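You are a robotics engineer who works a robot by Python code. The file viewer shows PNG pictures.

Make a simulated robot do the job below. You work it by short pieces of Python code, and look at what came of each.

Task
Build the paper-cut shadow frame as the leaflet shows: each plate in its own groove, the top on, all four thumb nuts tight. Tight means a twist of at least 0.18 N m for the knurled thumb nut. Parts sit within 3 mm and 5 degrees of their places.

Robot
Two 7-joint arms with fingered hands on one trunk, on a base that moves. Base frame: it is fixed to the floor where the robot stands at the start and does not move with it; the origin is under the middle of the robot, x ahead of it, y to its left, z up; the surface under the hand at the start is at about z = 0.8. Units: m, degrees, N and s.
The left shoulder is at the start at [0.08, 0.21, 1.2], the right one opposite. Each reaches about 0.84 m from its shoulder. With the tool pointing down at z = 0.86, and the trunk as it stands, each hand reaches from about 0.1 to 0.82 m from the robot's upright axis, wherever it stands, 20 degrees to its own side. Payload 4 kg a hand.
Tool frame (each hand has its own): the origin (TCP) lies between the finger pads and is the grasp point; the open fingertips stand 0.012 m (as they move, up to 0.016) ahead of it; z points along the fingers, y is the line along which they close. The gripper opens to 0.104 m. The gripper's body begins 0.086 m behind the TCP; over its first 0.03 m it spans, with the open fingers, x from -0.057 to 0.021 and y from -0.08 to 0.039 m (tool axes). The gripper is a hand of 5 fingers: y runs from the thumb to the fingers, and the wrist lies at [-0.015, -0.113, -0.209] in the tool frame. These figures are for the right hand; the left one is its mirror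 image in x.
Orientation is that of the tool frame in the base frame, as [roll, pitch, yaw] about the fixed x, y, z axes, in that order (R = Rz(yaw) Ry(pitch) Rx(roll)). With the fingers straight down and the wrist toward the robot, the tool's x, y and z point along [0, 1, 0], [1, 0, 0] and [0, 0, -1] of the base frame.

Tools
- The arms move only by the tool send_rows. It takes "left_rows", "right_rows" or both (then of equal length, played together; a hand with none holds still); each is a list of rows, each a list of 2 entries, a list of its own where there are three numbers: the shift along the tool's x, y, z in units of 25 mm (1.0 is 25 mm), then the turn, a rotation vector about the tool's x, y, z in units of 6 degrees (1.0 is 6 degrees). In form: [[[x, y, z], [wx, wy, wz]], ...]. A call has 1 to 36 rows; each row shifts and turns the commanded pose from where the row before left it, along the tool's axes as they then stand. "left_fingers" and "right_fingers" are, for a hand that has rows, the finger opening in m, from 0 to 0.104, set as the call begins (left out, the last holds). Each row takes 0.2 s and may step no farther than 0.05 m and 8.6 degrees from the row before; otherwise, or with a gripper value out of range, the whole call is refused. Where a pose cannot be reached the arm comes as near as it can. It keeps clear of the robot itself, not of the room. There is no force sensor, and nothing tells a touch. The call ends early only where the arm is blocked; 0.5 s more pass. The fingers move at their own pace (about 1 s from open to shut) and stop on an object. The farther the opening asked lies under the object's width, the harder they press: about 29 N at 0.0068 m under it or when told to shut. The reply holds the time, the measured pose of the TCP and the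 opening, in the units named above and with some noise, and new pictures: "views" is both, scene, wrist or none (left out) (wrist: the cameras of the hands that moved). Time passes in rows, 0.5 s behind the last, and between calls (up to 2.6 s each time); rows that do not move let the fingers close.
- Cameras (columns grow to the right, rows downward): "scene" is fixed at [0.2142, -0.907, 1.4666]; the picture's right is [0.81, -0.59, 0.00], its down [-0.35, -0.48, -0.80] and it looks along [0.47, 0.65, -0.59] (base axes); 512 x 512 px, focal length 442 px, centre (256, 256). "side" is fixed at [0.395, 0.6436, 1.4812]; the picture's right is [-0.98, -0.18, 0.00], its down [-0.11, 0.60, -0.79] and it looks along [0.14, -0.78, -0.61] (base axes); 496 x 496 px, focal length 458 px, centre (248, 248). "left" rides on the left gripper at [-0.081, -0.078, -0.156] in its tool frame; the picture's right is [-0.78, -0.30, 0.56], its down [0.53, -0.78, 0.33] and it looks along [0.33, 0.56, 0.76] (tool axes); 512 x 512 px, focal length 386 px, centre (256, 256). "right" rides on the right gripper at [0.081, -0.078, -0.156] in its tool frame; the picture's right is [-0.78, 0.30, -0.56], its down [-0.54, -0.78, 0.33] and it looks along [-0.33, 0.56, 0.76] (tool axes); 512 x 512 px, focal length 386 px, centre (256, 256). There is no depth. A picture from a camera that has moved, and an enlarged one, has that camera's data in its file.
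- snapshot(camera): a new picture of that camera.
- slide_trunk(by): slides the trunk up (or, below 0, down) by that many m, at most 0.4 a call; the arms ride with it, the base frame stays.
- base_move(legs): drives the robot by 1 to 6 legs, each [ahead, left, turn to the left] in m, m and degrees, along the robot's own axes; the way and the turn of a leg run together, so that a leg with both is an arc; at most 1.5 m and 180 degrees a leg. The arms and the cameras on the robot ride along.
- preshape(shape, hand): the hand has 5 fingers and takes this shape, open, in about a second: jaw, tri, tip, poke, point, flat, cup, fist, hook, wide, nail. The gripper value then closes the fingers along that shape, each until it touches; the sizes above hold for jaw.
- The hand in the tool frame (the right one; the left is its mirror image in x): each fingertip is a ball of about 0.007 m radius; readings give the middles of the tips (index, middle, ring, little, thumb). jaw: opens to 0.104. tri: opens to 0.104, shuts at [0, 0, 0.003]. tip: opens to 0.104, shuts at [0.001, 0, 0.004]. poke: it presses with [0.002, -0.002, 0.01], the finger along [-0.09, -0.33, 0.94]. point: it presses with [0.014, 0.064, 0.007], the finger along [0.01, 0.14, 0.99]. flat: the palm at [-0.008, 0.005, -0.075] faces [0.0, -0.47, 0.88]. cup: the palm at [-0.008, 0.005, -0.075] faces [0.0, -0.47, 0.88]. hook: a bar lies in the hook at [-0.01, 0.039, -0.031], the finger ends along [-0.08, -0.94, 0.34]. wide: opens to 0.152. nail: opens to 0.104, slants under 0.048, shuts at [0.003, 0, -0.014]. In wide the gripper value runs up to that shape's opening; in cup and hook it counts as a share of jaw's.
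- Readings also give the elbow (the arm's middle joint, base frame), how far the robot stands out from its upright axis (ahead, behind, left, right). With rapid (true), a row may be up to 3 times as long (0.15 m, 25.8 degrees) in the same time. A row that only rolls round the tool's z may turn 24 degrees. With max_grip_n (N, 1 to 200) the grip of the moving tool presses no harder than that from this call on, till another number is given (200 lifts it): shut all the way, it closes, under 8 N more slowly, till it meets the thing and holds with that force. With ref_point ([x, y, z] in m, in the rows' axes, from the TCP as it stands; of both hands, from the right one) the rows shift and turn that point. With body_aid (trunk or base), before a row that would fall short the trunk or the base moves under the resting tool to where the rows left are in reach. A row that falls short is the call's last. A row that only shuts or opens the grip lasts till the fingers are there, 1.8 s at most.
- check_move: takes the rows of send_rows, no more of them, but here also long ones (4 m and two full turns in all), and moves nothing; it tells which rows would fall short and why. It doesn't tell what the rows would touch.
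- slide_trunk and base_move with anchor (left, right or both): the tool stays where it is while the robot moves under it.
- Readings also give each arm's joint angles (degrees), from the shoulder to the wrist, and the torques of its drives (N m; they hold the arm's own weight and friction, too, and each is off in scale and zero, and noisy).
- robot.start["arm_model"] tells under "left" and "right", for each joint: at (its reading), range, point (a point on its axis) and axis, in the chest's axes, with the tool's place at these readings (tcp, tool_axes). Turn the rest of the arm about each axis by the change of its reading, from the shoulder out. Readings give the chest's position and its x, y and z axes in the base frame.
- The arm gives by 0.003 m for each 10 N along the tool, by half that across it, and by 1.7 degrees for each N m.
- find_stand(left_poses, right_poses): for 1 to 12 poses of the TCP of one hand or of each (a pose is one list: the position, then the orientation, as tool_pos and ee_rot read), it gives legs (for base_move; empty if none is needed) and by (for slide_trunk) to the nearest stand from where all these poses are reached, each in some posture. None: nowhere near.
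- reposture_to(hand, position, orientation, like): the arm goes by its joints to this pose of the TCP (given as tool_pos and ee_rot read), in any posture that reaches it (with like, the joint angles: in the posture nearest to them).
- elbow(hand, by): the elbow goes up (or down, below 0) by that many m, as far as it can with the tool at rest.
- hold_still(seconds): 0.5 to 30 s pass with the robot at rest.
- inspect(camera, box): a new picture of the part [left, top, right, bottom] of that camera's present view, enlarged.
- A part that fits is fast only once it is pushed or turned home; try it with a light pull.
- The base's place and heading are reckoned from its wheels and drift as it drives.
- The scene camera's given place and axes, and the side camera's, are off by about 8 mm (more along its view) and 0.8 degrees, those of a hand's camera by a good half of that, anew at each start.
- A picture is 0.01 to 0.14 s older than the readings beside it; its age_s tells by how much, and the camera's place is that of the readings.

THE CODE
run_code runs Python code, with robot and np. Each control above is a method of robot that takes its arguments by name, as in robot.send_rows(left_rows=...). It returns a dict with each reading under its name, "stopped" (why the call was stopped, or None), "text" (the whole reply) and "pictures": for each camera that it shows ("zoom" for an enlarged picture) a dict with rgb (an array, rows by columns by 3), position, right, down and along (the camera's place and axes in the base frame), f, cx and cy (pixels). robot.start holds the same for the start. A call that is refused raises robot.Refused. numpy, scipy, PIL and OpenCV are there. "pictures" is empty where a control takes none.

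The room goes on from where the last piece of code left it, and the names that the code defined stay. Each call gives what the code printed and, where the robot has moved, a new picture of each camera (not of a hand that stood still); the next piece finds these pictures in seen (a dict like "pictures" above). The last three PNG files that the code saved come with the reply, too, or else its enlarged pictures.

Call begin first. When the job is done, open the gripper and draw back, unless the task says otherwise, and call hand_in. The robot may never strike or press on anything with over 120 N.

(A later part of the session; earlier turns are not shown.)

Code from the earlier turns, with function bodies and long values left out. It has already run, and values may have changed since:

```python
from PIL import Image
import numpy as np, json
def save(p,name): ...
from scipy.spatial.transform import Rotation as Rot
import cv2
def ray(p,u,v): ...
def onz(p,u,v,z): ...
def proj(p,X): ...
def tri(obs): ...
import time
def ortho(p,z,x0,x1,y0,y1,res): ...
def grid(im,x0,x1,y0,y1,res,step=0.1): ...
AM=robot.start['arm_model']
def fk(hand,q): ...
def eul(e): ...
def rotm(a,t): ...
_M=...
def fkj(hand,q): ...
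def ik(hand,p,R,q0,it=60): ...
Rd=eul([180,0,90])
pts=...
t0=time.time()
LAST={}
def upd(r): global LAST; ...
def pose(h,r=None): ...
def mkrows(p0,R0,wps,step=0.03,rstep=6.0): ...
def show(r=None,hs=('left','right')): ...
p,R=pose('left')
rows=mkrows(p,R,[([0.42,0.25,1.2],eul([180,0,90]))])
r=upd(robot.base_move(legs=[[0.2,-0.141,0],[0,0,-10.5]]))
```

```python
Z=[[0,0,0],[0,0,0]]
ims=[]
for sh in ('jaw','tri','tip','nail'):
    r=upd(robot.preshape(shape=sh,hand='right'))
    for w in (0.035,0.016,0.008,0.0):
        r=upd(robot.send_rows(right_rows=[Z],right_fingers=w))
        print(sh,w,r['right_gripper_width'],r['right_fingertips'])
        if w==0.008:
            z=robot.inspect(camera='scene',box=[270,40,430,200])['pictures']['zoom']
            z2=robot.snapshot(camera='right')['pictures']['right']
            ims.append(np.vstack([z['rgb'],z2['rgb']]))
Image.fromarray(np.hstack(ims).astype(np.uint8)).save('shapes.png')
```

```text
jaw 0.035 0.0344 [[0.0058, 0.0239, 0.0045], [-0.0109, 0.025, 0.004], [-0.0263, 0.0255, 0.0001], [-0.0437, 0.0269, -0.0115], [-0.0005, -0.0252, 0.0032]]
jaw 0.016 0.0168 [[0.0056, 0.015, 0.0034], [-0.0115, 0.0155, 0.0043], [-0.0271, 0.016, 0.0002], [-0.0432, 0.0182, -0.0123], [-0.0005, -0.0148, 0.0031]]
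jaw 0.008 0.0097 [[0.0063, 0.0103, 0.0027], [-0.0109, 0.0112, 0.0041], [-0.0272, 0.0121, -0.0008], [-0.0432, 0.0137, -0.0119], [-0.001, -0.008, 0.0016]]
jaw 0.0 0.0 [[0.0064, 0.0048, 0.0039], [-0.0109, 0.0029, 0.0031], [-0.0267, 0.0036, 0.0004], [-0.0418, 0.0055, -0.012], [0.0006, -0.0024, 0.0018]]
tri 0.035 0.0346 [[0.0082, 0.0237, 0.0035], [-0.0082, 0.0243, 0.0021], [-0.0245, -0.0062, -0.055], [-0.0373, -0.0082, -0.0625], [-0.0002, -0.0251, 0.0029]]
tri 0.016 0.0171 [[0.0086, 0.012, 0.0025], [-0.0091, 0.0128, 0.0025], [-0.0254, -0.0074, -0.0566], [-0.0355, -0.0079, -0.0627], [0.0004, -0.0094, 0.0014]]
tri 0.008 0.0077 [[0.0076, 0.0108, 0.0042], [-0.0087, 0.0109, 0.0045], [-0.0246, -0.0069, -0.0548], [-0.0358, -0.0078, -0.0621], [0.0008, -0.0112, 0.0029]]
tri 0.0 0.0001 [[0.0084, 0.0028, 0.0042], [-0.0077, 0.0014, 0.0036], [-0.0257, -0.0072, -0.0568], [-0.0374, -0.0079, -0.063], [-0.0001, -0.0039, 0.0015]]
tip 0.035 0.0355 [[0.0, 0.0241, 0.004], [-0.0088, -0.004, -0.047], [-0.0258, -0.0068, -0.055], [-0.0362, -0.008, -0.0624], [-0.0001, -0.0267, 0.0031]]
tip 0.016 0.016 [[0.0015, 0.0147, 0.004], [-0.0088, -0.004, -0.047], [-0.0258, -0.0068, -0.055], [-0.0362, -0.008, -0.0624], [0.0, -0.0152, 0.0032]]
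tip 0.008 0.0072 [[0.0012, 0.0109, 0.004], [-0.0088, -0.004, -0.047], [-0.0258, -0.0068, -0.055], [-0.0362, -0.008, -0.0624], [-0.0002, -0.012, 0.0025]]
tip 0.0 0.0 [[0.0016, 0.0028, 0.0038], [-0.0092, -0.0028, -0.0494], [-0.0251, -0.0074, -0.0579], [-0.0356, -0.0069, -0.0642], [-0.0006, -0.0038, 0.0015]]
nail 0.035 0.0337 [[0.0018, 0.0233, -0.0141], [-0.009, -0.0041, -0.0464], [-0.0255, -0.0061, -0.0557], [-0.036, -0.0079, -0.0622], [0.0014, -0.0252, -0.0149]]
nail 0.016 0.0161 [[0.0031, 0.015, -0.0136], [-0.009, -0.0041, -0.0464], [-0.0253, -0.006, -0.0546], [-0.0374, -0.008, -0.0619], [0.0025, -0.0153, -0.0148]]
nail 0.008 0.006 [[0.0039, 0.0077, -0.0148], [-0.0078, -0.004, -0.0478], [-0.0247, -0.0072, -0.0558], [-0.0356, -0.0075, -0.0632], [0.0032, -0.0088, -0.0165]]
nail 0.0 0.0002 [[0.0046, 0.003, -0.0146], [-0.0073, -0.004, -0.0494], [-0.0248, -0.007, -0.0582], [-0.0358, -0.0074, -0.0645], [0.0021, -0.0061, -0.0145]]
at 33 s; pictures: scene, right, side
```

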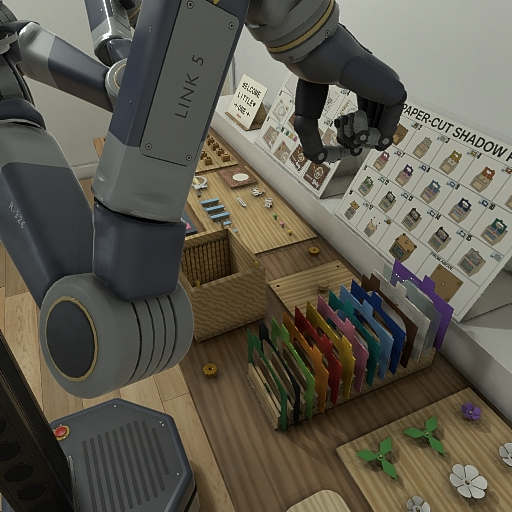

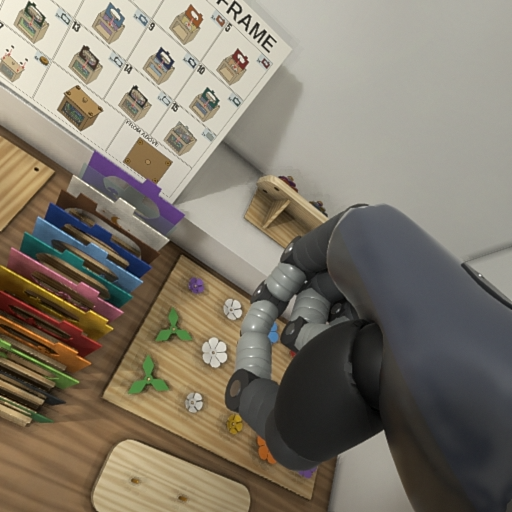

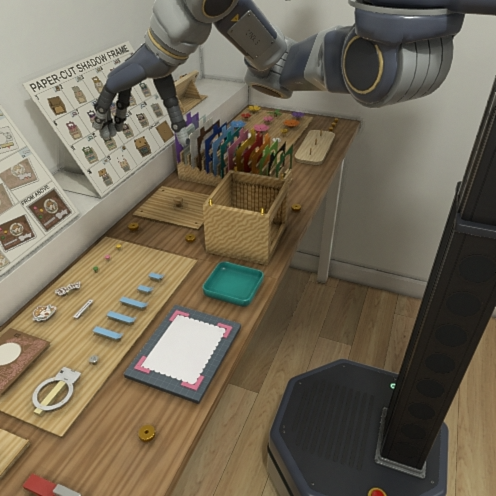

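View /workdir/runs/start0/shapes.png

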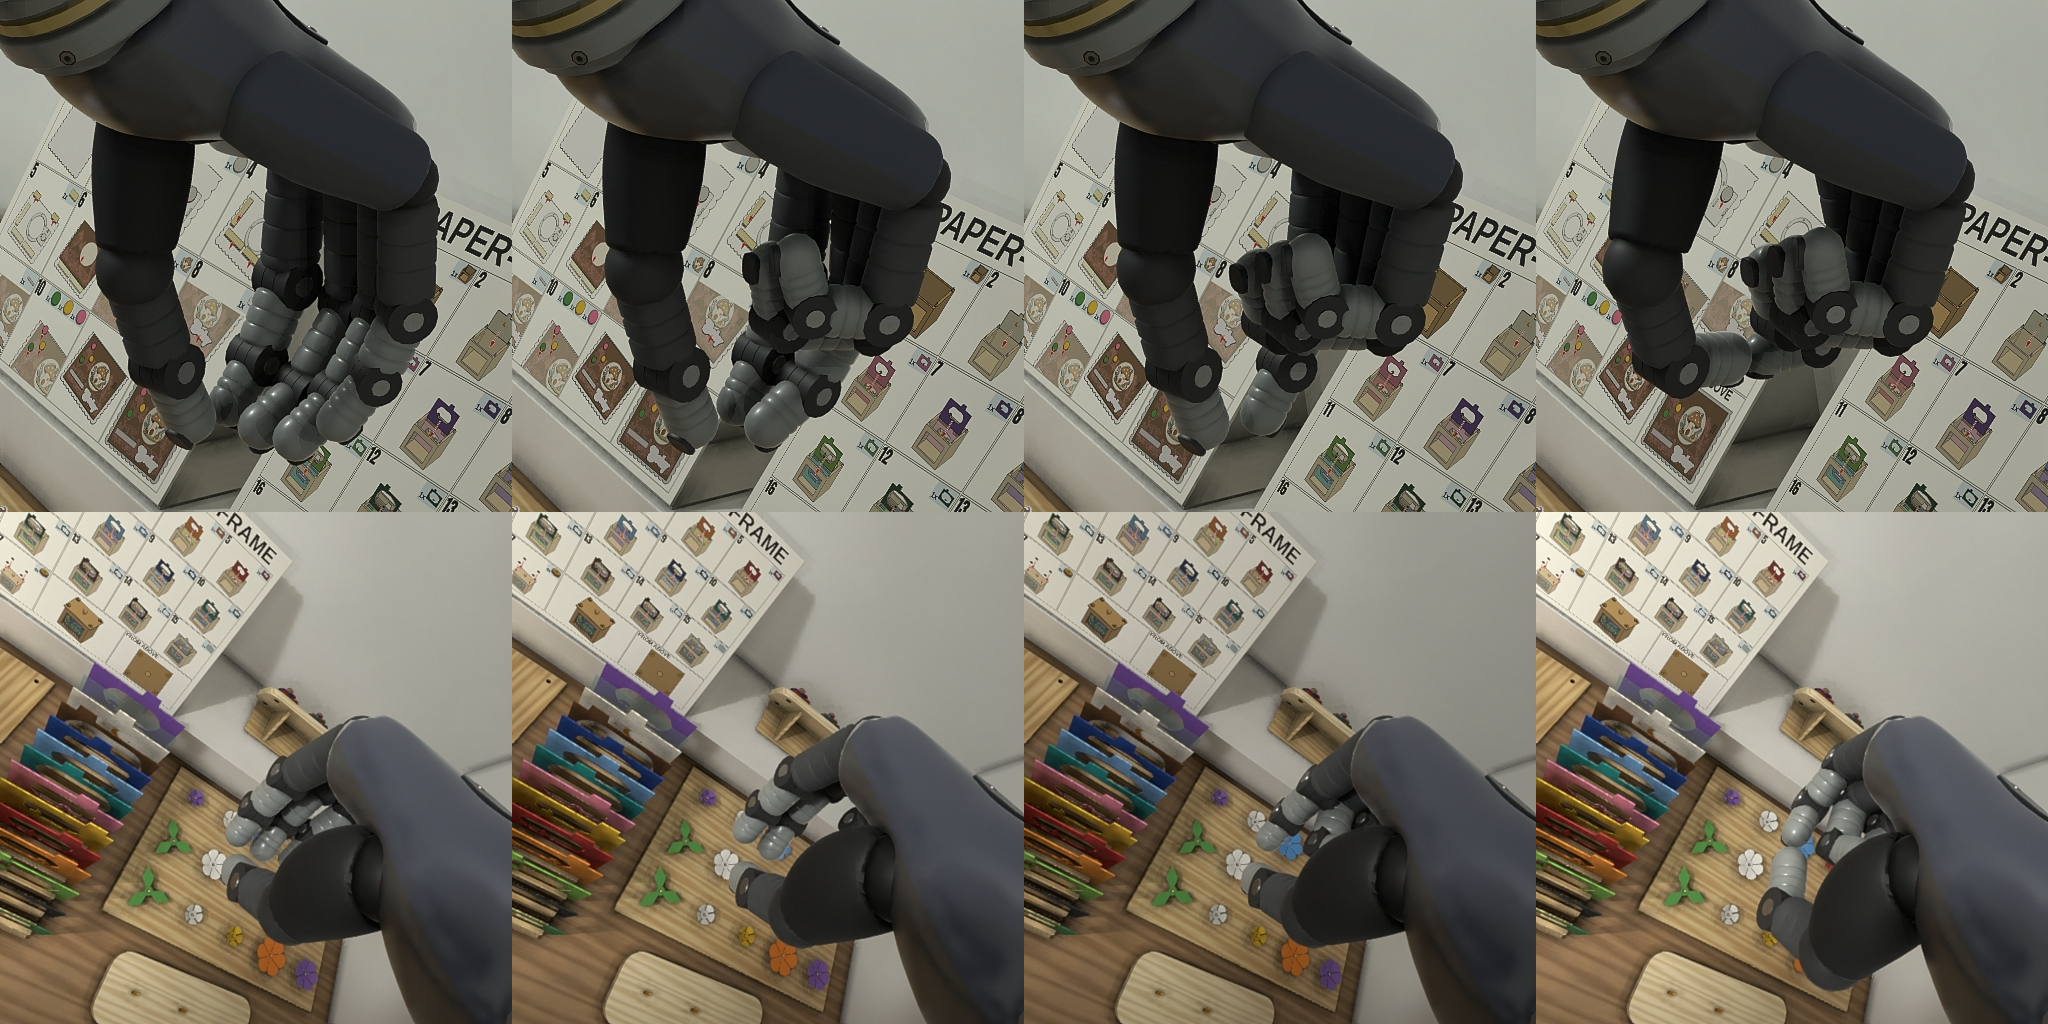

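```python
import os,pickle
TH=np.radians(-10.6)
def Rz(d): return Rot.from_euler('z',d,degrees=True).as_matrix()
RT=Rz(np.degrees(TH))
def W(n,l,z): return RT@np.array([n,l,z],float)
def T(p): return np.array(p)@RT
def RW(yaw=0,fwd=0,side=0):
    # yaw about up; fwd: fingers tilt ahead; side: fingers tilt to the left
    return RT@Rz(yaw)@Rot.from_euler('y',-fwd,degrees=True).as_matrix()@Rot.from_euler('x',side,degrees=True).as_matrix()@Rd
CMD={}
def meas(h,n=3):
    ps=[];Rs=[]
    for i in range(n):
        r=upd(robot.hold_still(seconds=0.5));p,R=pose(h,r);ps.append(p);Rs.append(R)
    return np.mean(ps,0),Rot.from_matrix(Rs).mean().as_matrix()
def sync(h,n=2): CMD[h]=meas(h,n)
def perr(h):
    p,R=pose(h);return np.round(T(p-CMD[h][0])*1000,1),np.round(np.degrees(T(Rot.from_matrix(R@CMD[h][1].T).as_rotvec())),2)
def mv(h,wps,fingers=None,step=0.03,rstep=6.0,check=True,grip=None,pad=0):
    if not isinstance(wps,list): wps=[wps]
    rows=mkrows(*CMD[h],wps,step,rstep)+[Z]*pad
    if check:
        t=robot.check_move(**{h+'_rows':rows[:36]})['text']
        if not t.startswith('every row is in reach'):
            print('CHECK',t);return None
    for i in range(0,len(rows),36):
        kw={h+'_rows':rows[i:i+36]}
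        if fingers is not None: kw[h+'_fingers']=float(fingers)
        if grip is not None: kw['max_grip_n']=grip
        r=upd(robot.send_rows(**kw))
        if r['stopped']:
            print(r['text']);CMD[h]=pose(h);return None
    CMD[h]=(np.array(wps[-1][0],float),wps[-1][1])
    return r
def hires(cam,n=2,box=None):
    N=496 if cam=='side' else 512
    x0,y0,x1,y1=box if box is not None else (0,0,N,N)
    s=(x1-x0)/n;rowsim=[];ps=[]
    for j in range(n):
        row=[]
        for i in range(n):
            z=robot.inspect(camera=cam,box=[x0+i*s,y0+j*s,x0+(i+1)*s,y0+(j+1)*s])['pictures']['zoom']
            row.append(np.asarray(z['rgb']));ps.append(z)
        rowsim.append(np.hstack(row))
    p=dict(ps[0]);p['rgb']=np.vstack(rowsim).astype(np.uint8);p['cam']=cam
    p['all']=[{k:v for k,v in z.items() if k!='rgb'} for z in ps]
    return p
r=upd(robot.preshape(shape='tri',hand='right'))
r=upd(robot.send_rows(right_rows=[Z],right_fingers=0.008))
ps=[]
for i in range(8):
    r=upd(robot.hold_still(seconds=0.5));ps.append(r['right_tool_pos']+r['right_ee_rot'] if isinstance(r['right_tool_pos'],list) else np.r_[r['right_tool_pos'],r['right_ee_rot']])
print(np.array(ps))
sync('right');sync('left')
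print(T(CMD['right'][0]),T(CMD['left'][0]))
mv('left',(W(0.6,0.3,1.2),RW()))
mv('right',(W(0.6,-0.3,1.1),RW()))
print(perr('right'));show()
p=hires('right',2)
for z in p['all']: print(z)
save(p,'a.png')
```

```text
[[   0.5176   -0.6199    1.2769 -179.9      -0.1      79.4   ]
 [   0.5176   -0.6199    1.2769 -179.9      -0.1      79.4   ]
 [   0.5176   -0.6199    1.2769 -179.9      -0.1      79.4   ]
 [   0.5176   -0.6199    1.2769 -179.9      -0.1      79.4   ]
 [   0.5176   -0.6199    1.2769 -179.9      -0.1      79.4   ]
 [   0.5176   -0.6199    1.2769 -179.9      -0.1      79.4   ]
 [   0.5176   -0.6199    1.2769 -179.9      -0.1      79.4   ]
 [   0.5176   -0.6199    1.2769 -179.9      -0.1      79.4   ]]
[ 0.6228 -0.5141  1.2769] [0.6408 0.1507 1.2   ]
(array([ 0.7, -1.8, -1.1]), array([0.1, 0.1, 0. ]))
left [0.644, 0.1861, 1.1987] [179.8, 0.3, 79.3] w 0.1039 q [-11.0, 104.1, 79.7, 115.5, -70.7, -102.3, -101.2] el [0.5818, -0.0706, 1.3971]
right [0.5349, -0.4071, 1.0989] [-179.9, -0.1, 79.4] w 0.0068 q [70.0, 56.8, -82.9, 136.4, 38.7, -95.8, 49.8] el [0.2571, -0.6072, 1.1656]
{'position': array([ 0.4744, -0.3134,  1.2549]), 'right': array([ 0.149 , -0.8194,  0.5536]), 'down': array([-0.8627, -0.3813, -0.3322]), 'along': array([ 0.4833, -0.428 , -0.7637]), 'f': 773.1, 'cx': 512.0, 'cy': 512.0, 'age_s': 0.048}
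{'position': array([ 0.4744, -0.3134,  1.2549]), 'right': array([ 0.149 , -0.8194,  0.5536]), 'down': array([-0.8627, -0.3813, -0.3322]), 'along': array([ 0.4833, -0.428 , -0.7637]), 'f': 773.1, 'cx': 0.0, 'cy': 512.0, 'age_s': 0.048}
{'position': array([ 0.4744, -0.3134,  1.2549]), 'right': array([ 0.149 , -0.8194,  0.5536]), 'down': array([-0.8627, -0.3813, -0.3322]), 'along': array([ 0.4833, -0.428 , -0.7637]), 'f': 773.1, 'cx': 512.0, 'cy': 0.0, 'age_s': 0.048}
{'position': array([ 0.4744, -0.3134,  1.2549]), 'right': array([ 0.149 , -0.8194,  0.5536]), 'down': array([-0.8627, -0.3813, -0.3322]), 'along': array([ 0.4833, -0.428 , -0.7637]), 'f': 773.1, 'cx': 0.0, 'cy': 0.0, 'age_s': 0.048}
at 47 s; pictures: scene, right, left, side, a.png
```

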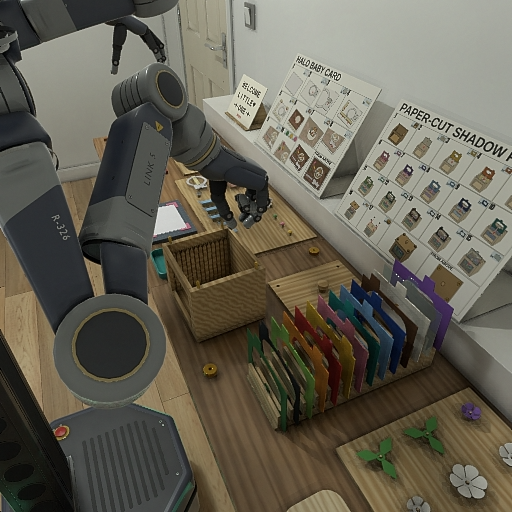

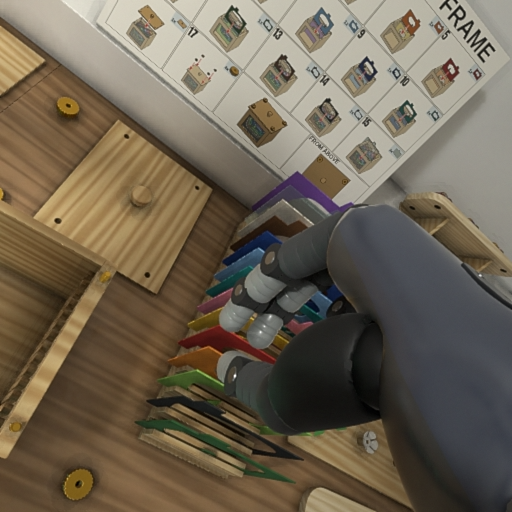

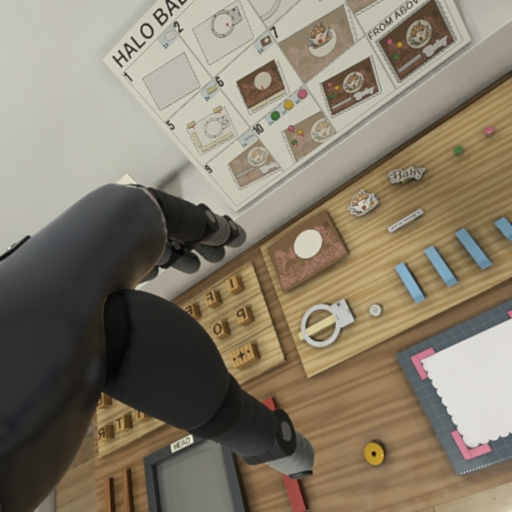

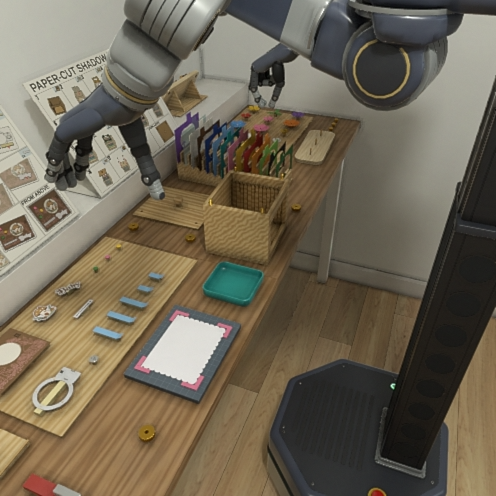

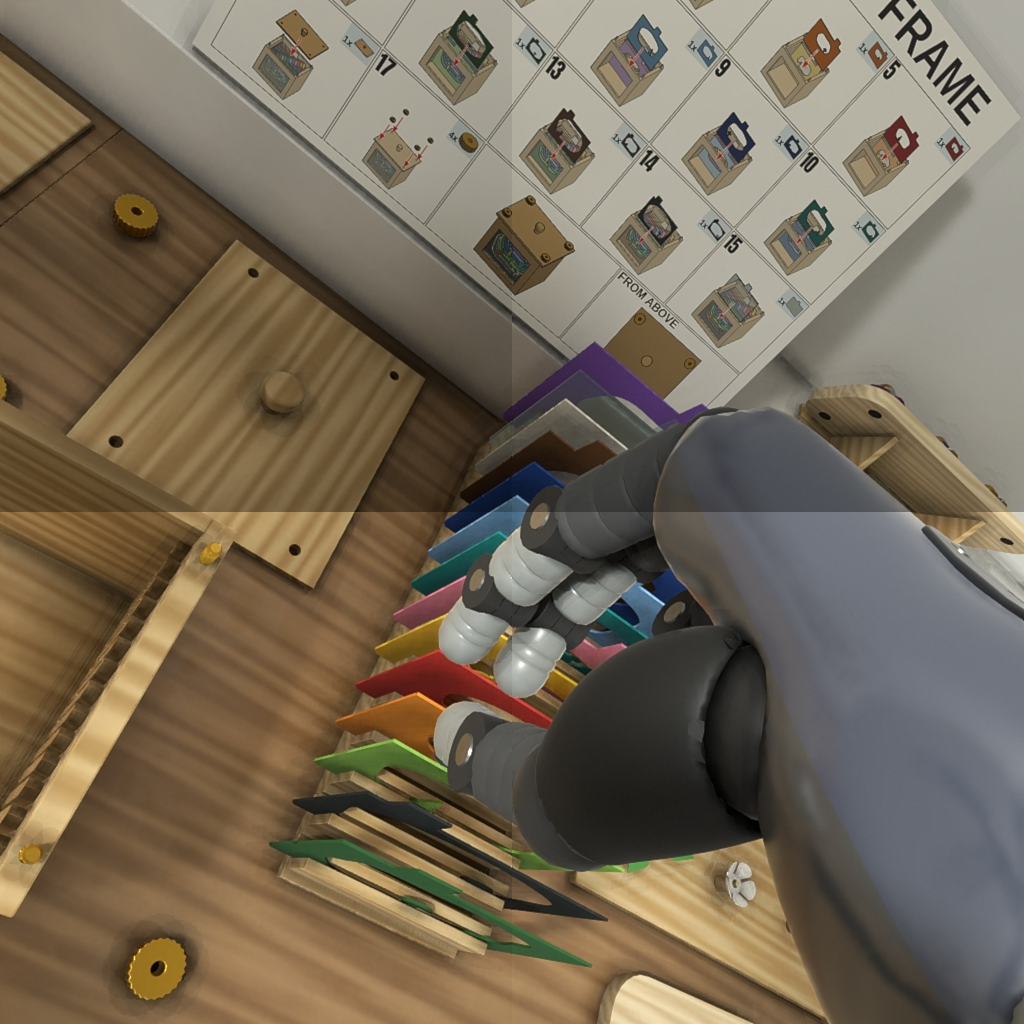

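```python
VIEWS=[]
def grab(h,n=2,box=None,tag=''):
    p=hires(h,n,box)
    if h in('left','right'):
        p['tool']=pose(h);p['cmd']=CMD[h];p['q']=np.array(LAST[h+'_joint angles'])
    p['tag']=tag;VIEWS.append(p);return p
grab('right')
sv=[((0.6,-0.42,1.08),(0,0,0)),((0.7,-0.48,1.08),(15,0,0)),((0.8,-0.48,1.08),(30,-10,0)),((0.75,-0.35,1.08),(0,-15,10)),((0.7,-0.25,1.08),(20,-10,-10)),
    ((0.62,-0.2,1.08),(0,0,0)),((0.55,-0.2,1.08),(-20,10,0)),((0.6,-0.12,1.08),(-30,0,-10)),((0.68,-0.15,1.08),(0,-10,-10)),((0.6,-0.25,1.08),(30,10,10)),((0.52,-0.3,1.1),(10,15,0)),((0.6,-0.35,1.15),(0,15,15))]
for P,a in sv:
    r=mv('right',(W(*P),RW(*a)))
    if r is None: continue
    upd(robot.hold_still(seconds=0.5))
    print(P,a,perr('right'),LAST['right_joint angles'],LAST['right_elbow'])
    grab('right')
def sheet(ps,name,cols=4,size=512):
    ims=[cv2.resize(np.asarray(p['rgb'] if isinstance(p,dict) else p).astype(np.uint8),(size,size),interpolation=cv2.INTER_AREA) for p in ps]
    while len(ims)%cols: ims.append(np.zeros_like(ims[0]))
    Image.fromarray(np.vstack([np.hstack(ims[i:i+cols]) for i in range(0,len(ims),cols)])).save(name)
sheet(VIEWS,'a.png',4,400)
```

```text
(0.6, -0.42, 1.08) (0, 0, 0) (array([-1.2,  0.4,  0.3]), array([0.1, 0.1, 0. ])) [100.0, 57.0, -85.1, 128.4, 52.3, -78.5, 20.4] [0.1343, -0.5851, 1.1652]
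(0.7, -0.48, 1.08) (15, 0, 0) (array([-0.2,  0.2, -0.9]), array([-0. , -0. , -0.1])) [83.8, 64.0, -75.2, 98.4, 70.0, -69.9, -7.6] [0.2005, -0.6263, 1.1957]
(0.8, -0.48, 1.08) (30, -10, 0) (array([ 0.4, -1. , -0.8]), array([-0.01,  0.22, -0.1 ])) [56.4, 75.8, -71.1, 63.1, 80.9, -75.7, -28.1] [0.334, -0.6335, 1.2501]
(0.75, -0.35, 1.08) (0, -15, 10) (array([-0.5,  0.3,  0.4]), array([-0.06, -0.12, -0.11])) [56.2, 72.6, -76.4, 89.1, 68.2, -79.1, 33.1] [0.3339, -0.6292, 1.2361]
(0.7, -0.25, 1.08) (20, -10, -10) (array([-0.5,  0.1, -0.8]), array([-0.12, -0.1 ,  0.16])) [44.1, 77.7, -85.9, 107.4, 54.9, -82.6, 37.9] [0.3906, -0.6109, 1.2631]
(0.62, -0.2, 1.08) (0, 0, 0) (array([-0.4, -2.2, -1.1]), array([0.1, 0. , 0. ])) [41.3, 69.0, -91.3, 128.3, 35.1, -96.5, 79.1] [0.3946, -0.5897, 1.22]
(0.55, -0.2, 1.08) (-20, 10, 0) (array([ 0.3, -1.8,  0.1]), array([ 0. ,  0. , -0.2])) [12.2, 88.2, -111.3, 135.7, 46.1, -115.6, 142.9] [0.5107, -0.493, 1.3301]
(0.6, -0.12, 1.08) (-30, 0, -10) (array([ 0.2,  0.6, -1. ]), array([-0.16,  0.32, -0.04])) [-2.3, 100.3, -106.8, 103.8, 76.0, -103.7, 131.1] [0.5288, -0.4216, 1.3881]
(0.68, -0.15, 1.08) (0, -10, -10) (array([ 0.5, -0.8,  1.4]), array([-0.25,  0.04, -0.26])) [17.0, 102.0, -105.6, 100.8, 70.4, -78.7, 84.0] [0.4896, -0.5131, 1.3992]
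(0.6, -0.25, 1.08) (30, 10, 10) (array([-0.5, -2.8,  0.8]), array([-0.2 ,  0.05, -0.13])) [76.1, 100.2, -116.2, 130.6, 48.3, -19.5, 53.1] [0.2381, -0.653, 1.393]
CHECK right hand would fall short: row 3, 4, 5 (row 3: the arm would meet the robot's body; short by 0.011 m and 3.0 degrees; the last pose is in reach with the trunk moved by 0.1 m; with body_aid the robot looks for a place from which the rows are in reach)
right fingertips at the last pose, as now bent (base frame): [[0.466, -0.382, 1.099], [0.467, -0.401, 1.099], [0.434, -0.416, 1.151], [0.431, -0.428, 1.157], [0.445, -0.391, 1.094]]
(0.6, -0.35, 1.15) (0, 15, 15) (array([-0.9, -1.2, -0.9]), array([-0.08,  0.1 ,  0.06])) [106.4, 102.2, -99.8, 138.5, 59.1, -25.2, 57.1] [0.0896, -0.6121, 1.392]
at 71 s; pictures: scene, right, side, a.png
```

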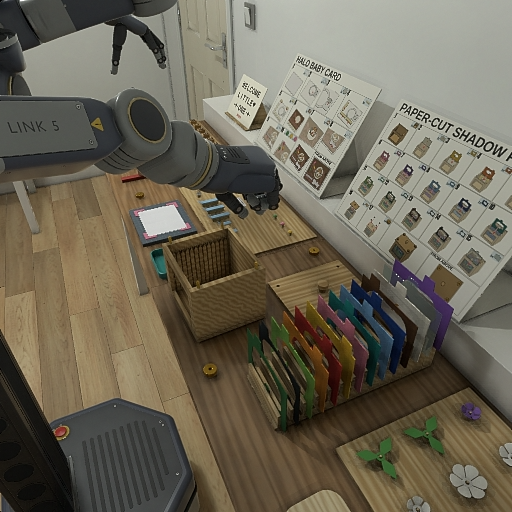

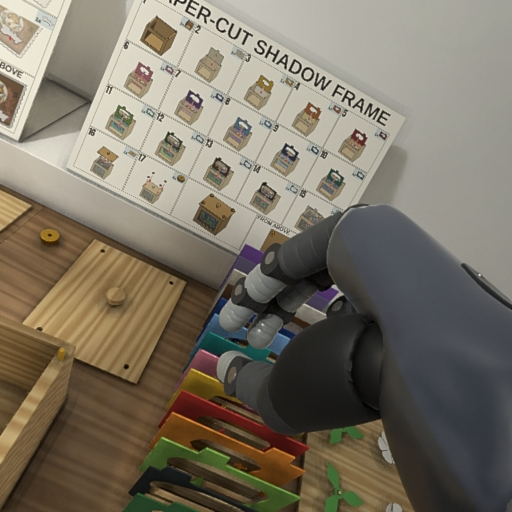

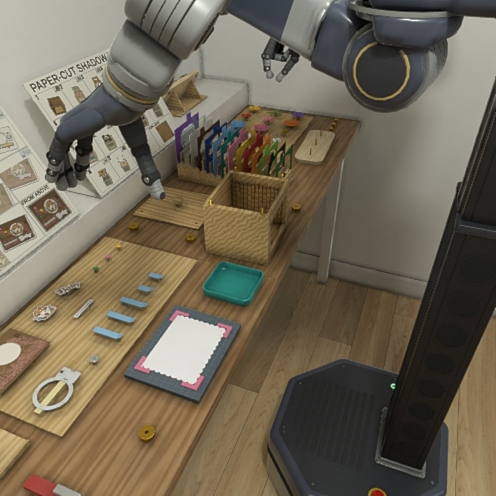

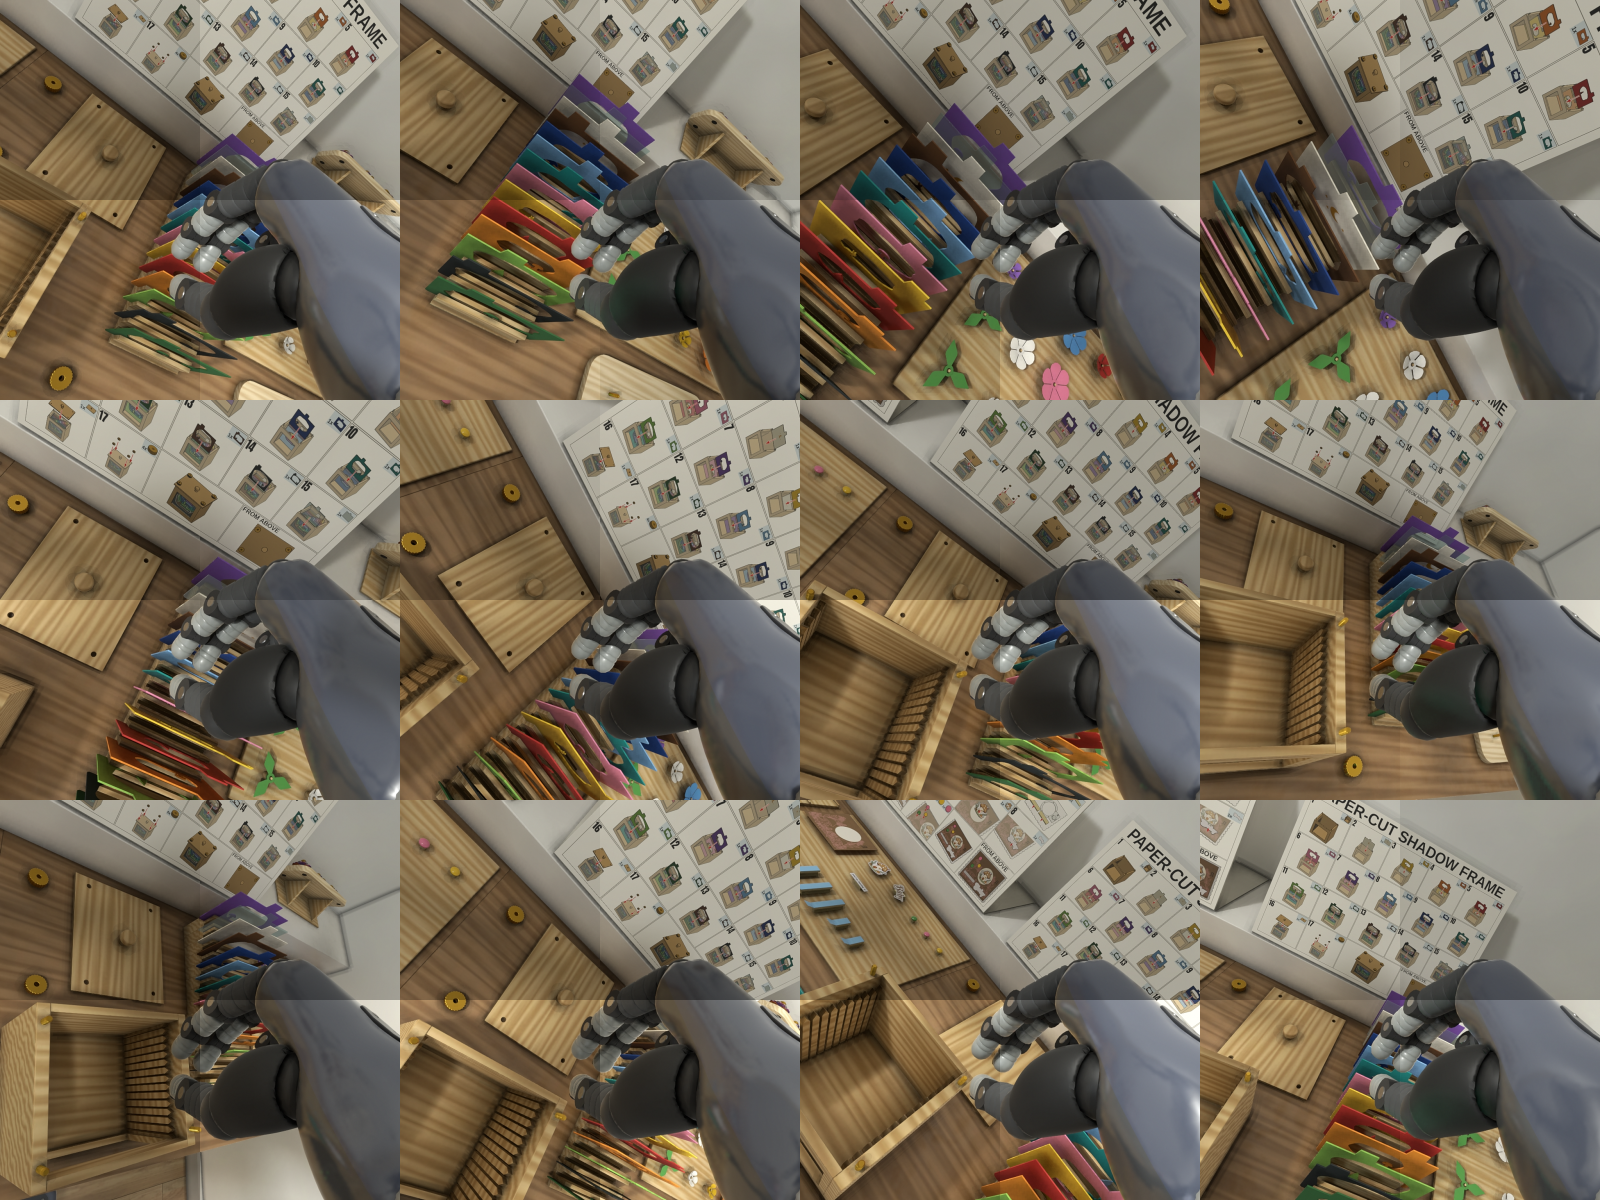

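```python
mv('right',(W(0.66,-0.6,1.2),RW()))
upd(robot.preshape(shape='tri',hand='left'))
upd(robot.send_rows(left_rows=[Z],left_fingers=0.008))
sv=[((0.66,0.15,1.15),(-40,0,0)),((0.66,0.0,1.1),(-60,0,0)),((0.62,-0.08,1.1),(-40,0,0)),((0.58,-0.15,1.12),(-30,0,-10)),((0.66,-0.15,1.1),(-10,-10,-10)),((0.72,-0.1,1.1),(-60,-10,0)),((0.7,0.0,1.08),(-90,10,0)),((0.6,0.02,1.08),(-60,20,0)),((0.62,0.1,1.1),(-80,25,-10))]
n0=len(VIEWS)
for P,a in sv:
    r=mv('left',(W(*P),RW(*a)))
    if r is None: continue
    upd(robot.hold_still(seconds=0.5))
    print(P,a,perr('left'),LAST['left_joint angles'],LAST['left_elbow'])
    grab('left')
grab('scene',3,[130,90,512,472]);grab('side',3,[20,20,360,360])
sheet(VIEWS[n0:],'a.png',4,400)
```

```text
CHECK right hand would fall short: row 1, 2, 3, 4, 5, 6, 7, 8, 9 (row 1: the arm would meet the robot's body; short by 0.027 m and 2.0 degrees; another posture of the arm reaches the last pose; with body_aid the robot looks for a place from which the rows are in reach)
right fingertips at the last pose, as now bent (base frame): [[0.549, -0.705, 1.197], [0.547, -0.723, 1.197], [0.526, -0.735, 1.256], [0.523, -0.747, 1.262], [0.526, -0.71, 1.198]]
(0.66, 0.15, 1.15) (-40, 0, 0) (array([-2.2,  0.5,  1.2]), array([-0.21, -0.09,  0.  ])) [-31.4, 102.1, 91.5, 111.1, -68.0, -102.3, -117.0] [0.5189, -0.16, 1.3963]
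(0.66, 0.0, 1.1) (-60, 0, 0) (array([-2.4,  0.3,  3.4]), array([-0.07, -0.27, -0.1 ])) [-54.5, 97.1, 99.7, 110.0, -59.8, -94.9, -116.7] [0.4218, -0.2245, 1.374]
(0.62, -0.08, 1.1) (-40, 0, 0) (array([-1.6, -0.9,  2.7]), array([-0.19, -0.23, -0.1 ])) [-84.2, 87.1, 92.8, 121.2, -49.2, -81.5, -80.2] [0.2703, -0.2464, 1.3128]
(0.58, -0.15, 1.12) (-30, 0, -10) (array([-1.9,  0.6,  1.8]), array([-0.27, -0.07,  0.04])) [-98.4, 91.2, 91.5, 121.9, -53.7, -74.2, -55.9] [0.1993, -0.2244, 1.3382]
(0.66, -0.15, 1.1) (-10, -10, -10) (array([-0.8, -0.6,  2.9]), array([-0.29, -0.21,  0.29])) [-84.6, 91.6, 92.2, 101.6, -69.7, -67.2, -27.3] [0.2679, -0.24, 1.3324]
(0.72, -0.1, 1.1) (-60, -10, 0) (array([-0.3,  1.8,  4.3]), array([ 0.01, -0.22,  0.1 ])) [-61.7, 89.9, 89.8, 85.7, -62.7, -87.2, -84.6] [0.3879, -0.2405, 1.331]
(0.7, 0.0, 1.08) (-90, 10, 0) (array([-1.4,  0.4,  2.8]), array([-0.4, -0.3,  0.3])) [-35.5, 93.0, 105.6, 85.2, -62.7, -110.4, -136.9] [0.5092, -0.1765, 1.3467]
(0.6, 0.02, 1.08) (-60, 20, 0) (array([-1.5, -0.3,  1.8]), array([-0.12, -0.19, -0.1 ])) [-35.1, 100.8, 121.8, 123.5, -53.0, -108.2, -151.9] [0.5104, -0.1664, 1.3973]
(0.62, 0.1, 1.1) (-80, 25, -10) (array([-2.5,  1.5,  1.4]), array([-0.33, -0.29,  0.02])) [-6.9, 104.5, 126.3, 91.2, -90.0, -115.8, -154.7] [0.5846, -0.0488, 1.413]
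at 96 s; pictures: scene, left, side, a.png
```

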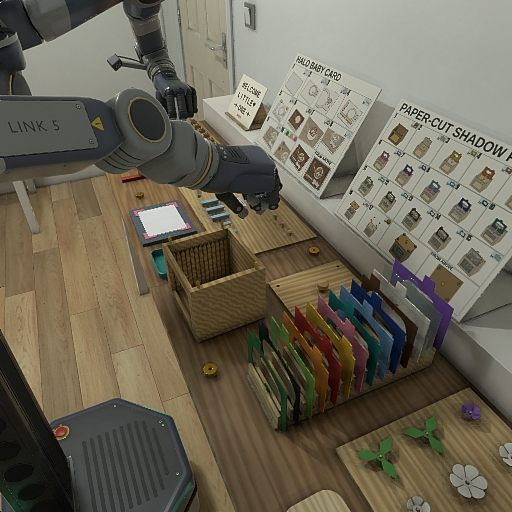

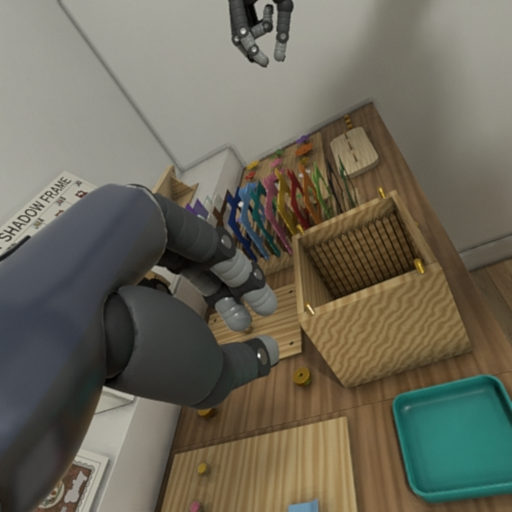

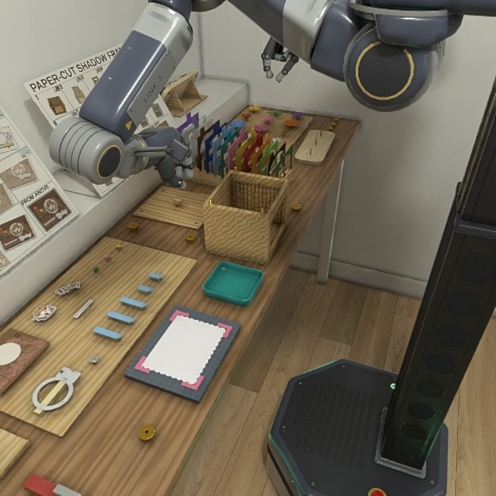

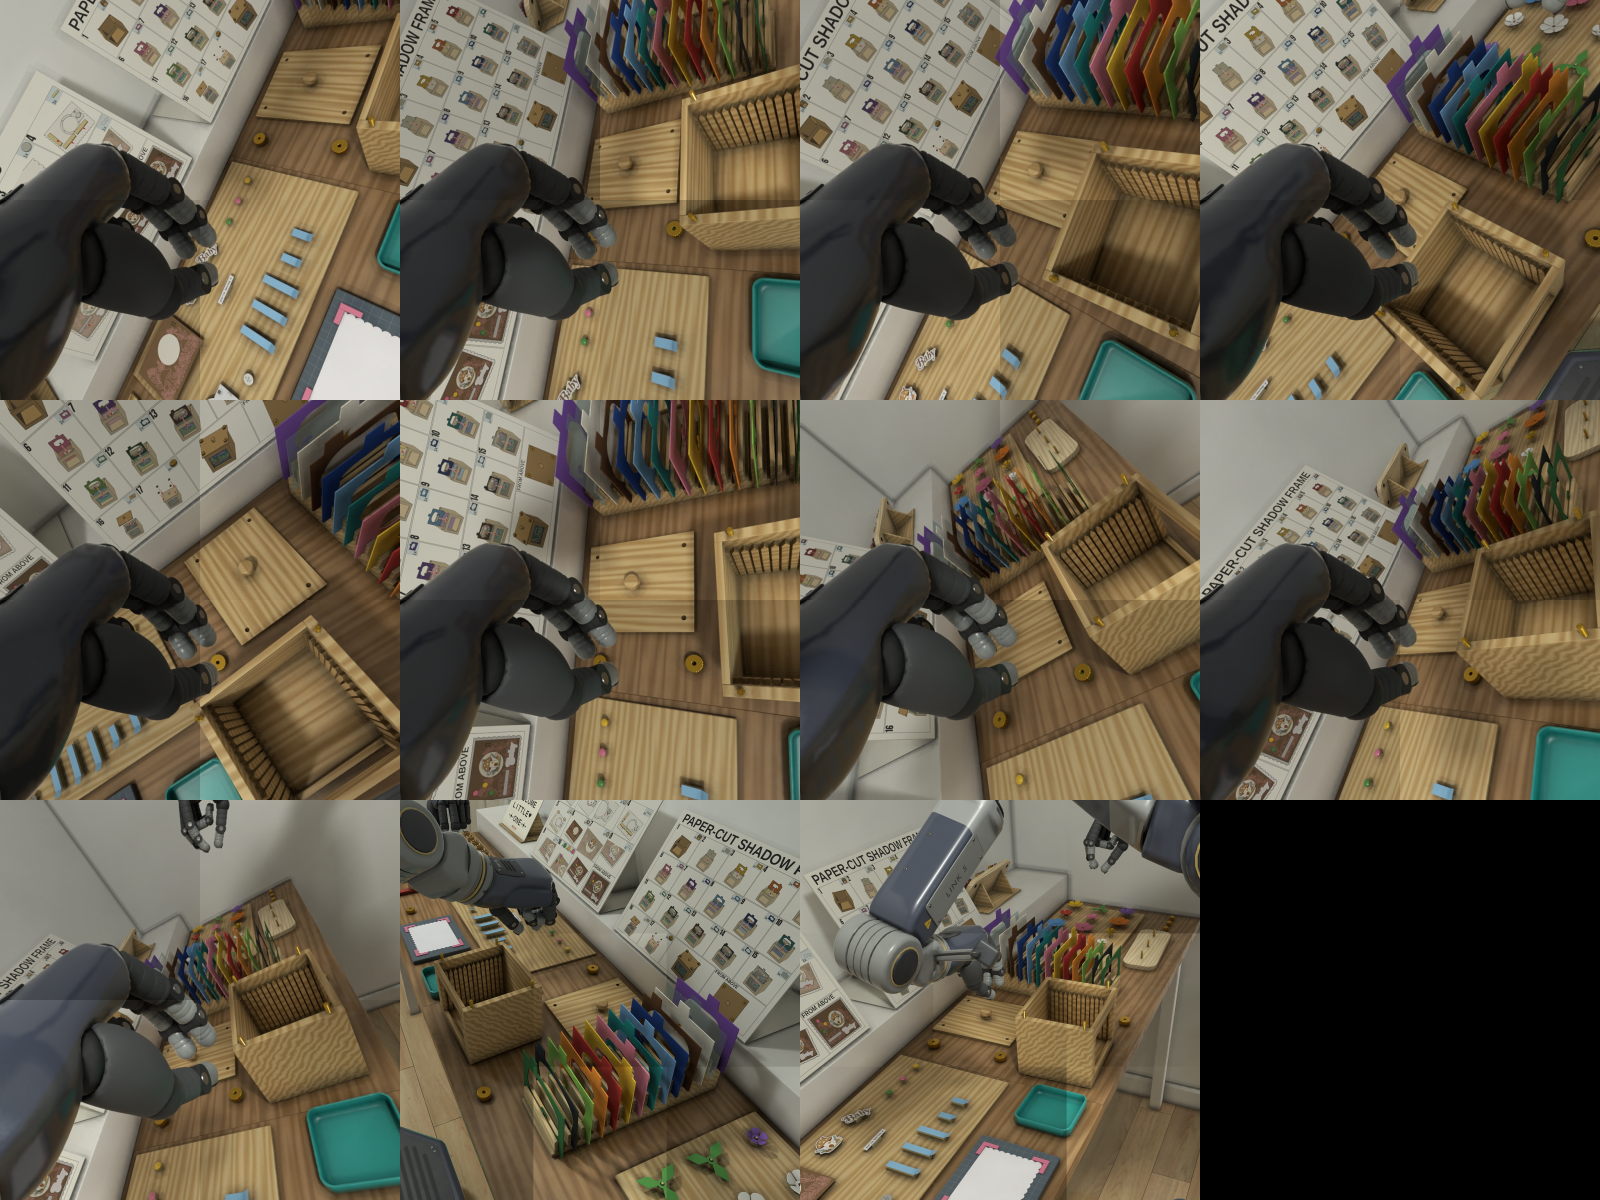

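```python
sift=cv2.SIFT_create(nfeatures=5000,contrastThreshold=0.02)
HP=np.array([[512,290],[440,235],[385,195],[335,200],[260,235],[210,305],[205,385],[250,425],[290,445],[385,430],[395,512],[512,512]],float)
def handmask(p):
    m=np.full(p['rgb'].shape[:2],255,np.uint8)
    if p['cam'] in('left','right'):
        P=HP.copy()
        if p['cam']=='left': P[:,0]=512-P[:,0];P=np.vstack([P[:1]-[0,30],P[1:5]-[0,22],P[5:]])
        s=p['f']/386.55
        P=(P-256)*s+[p['cx'],p['cy']]
        cv2.fillPoly(m,[P.astype(np.int32)],0)
    return m
def feats(p):
    if 'kp' in p: return
    g=cv2.cvtColor(np.asarray(p['rgb']).astype(np.uint8),cv2.COLOR_RGB2GRAY)
    m=handmask(p);N=496 if p['cam']=='side' else 512
    for k in range(N,g.shape[0],N): m[k-4:k+4]=0;m[:,k-4:k+4]=0
    kp,de=sift.detectAndCompute(g,m)
    p['kp']=np.array([k.pt for k in kp])+0.25  # SIFT's 0.25 px offset removed, pixel centres at +0.5
    de=de/(de.sum(1,keepdims=True)+1e-9);p['de']=np.sqrt(de).astype(np.float32)
def camR(p):
    R=np.array([p['right'],p['down'],p['along']],float).T
    U,_,Vt=np.linalg.svd(R);return U@Vt
def nrm(p,uv): return np.c_[(uv[:,0]-p['cx'])/p['f'],(uv[:,1]-p['cy'])/p['f'],np.ones(len(uv))]
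def match(a,b,tol=0.03):
    D=2-2*a['de']@b['de'].T
    j=D.argmin(1);d1=D[np.arange(len(j)),j];D2=np.partition(D,1,axis=1)[:,1]
    ok=(d1<0.64*D2)&(D.argmin(0)[j]==np.arange(len(j)))
    i=np.where(ok)[0];j=j[ok]
    da=nrm(a,a['kp'][i])@camR(a).T;db=nrm(b,b['kp'][j])@camR(b).T
    da/=np.linalg.norm(da,axis=1,keepdims=True);db/=np.linalg.norm(db,axis=1,keepdims=True)
    t=np.array(b['position'])-a['position'];t/=np.linalg.norm(t)+1e-9
    n=np.cross(t,da);n/=np.linalg.norm(n,axis=1,keepdims=True)+1e-9
    ok=abs((n*db).sum(1))<tol
    i,j=i[ok],j[ok]
    if len(i)<15: return i[:0],j[:0]
    E,m=cv2.findEssentialMat(nrm(a,a['kp'][i])[:,:2],nrm(b,b['kp'][j])[:,:2],np.eye(3),cv2.RANSAC,0.999,1.2/773)
    if m is None: return i[:0],j[:0]
    m=m.ravel()>0
    return (i[m],j[m]) if m.sum()>=12 else (i[:0],j[:0])
t0=time.time()
for p in VIEWS: feats(p)
print([len(p['kp']) for p in VIEWS],time.time()-t0)
MT={}
for a in range(len(VIEWS)):
    for b in range(a+1,len(VIEWS)): MT[a,b]=match(VIEWS[a],VIEWS[b])
M=np.zeros((len(VIEWS),)*2,int)
for (a,b),(i,j) in MT.items(): M[a,b]=M[b,a]=len(i)
print(M.sum(1),time.time()-t0)
for h in('right','left'):
    for p in [v for v in VIEWS if v['cam']==h][:3]:
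        tp,tR=p['tool'];print(h,tR.T@(p['position']-tp),Rot.from_matrix(tR.T@camR(p)).as_rotvec())
```

```text
[2604, 1985, 2496, 2250, 2304, 2643, 3114, 2253, 2112, 2937, 3318, 2815, 2731, 3565, 3516, 3876, 2575, 2953, 2591, 3107, 2196, 4565, 4840] 23.928496837615967
[4840 1877 3370 2960 3473 3991 5151 3897 2452 4339 2450 4442 2314 4489 4956 4896 2867 3508 1241 2236  848 4009 1538] 73.60418367385864
right [ 0.0812 -0.077  -0.1557] [-0.6719  0.6713  2.5078]
right [ 0.0796 -0.0772 -0.1552] [-0.6747  0.672   2.5042]
right [ 0.0813 -0.0781 -0.1556] [-0.6756  0.6737  2.5056]
left [-0.0793 -0.0755 -0.1532] [-0.673  -0.6698 -2.5088]
left [-0.0811 -0.0769 -0.154 ] [-0.6752 -0.6731 -2.5059]
left [-0.0814 -0.0782 -0.1546] [-0.6743 -0.6735 -2.5076]
at 96 s; pictures: none, as the robot has not moved
```

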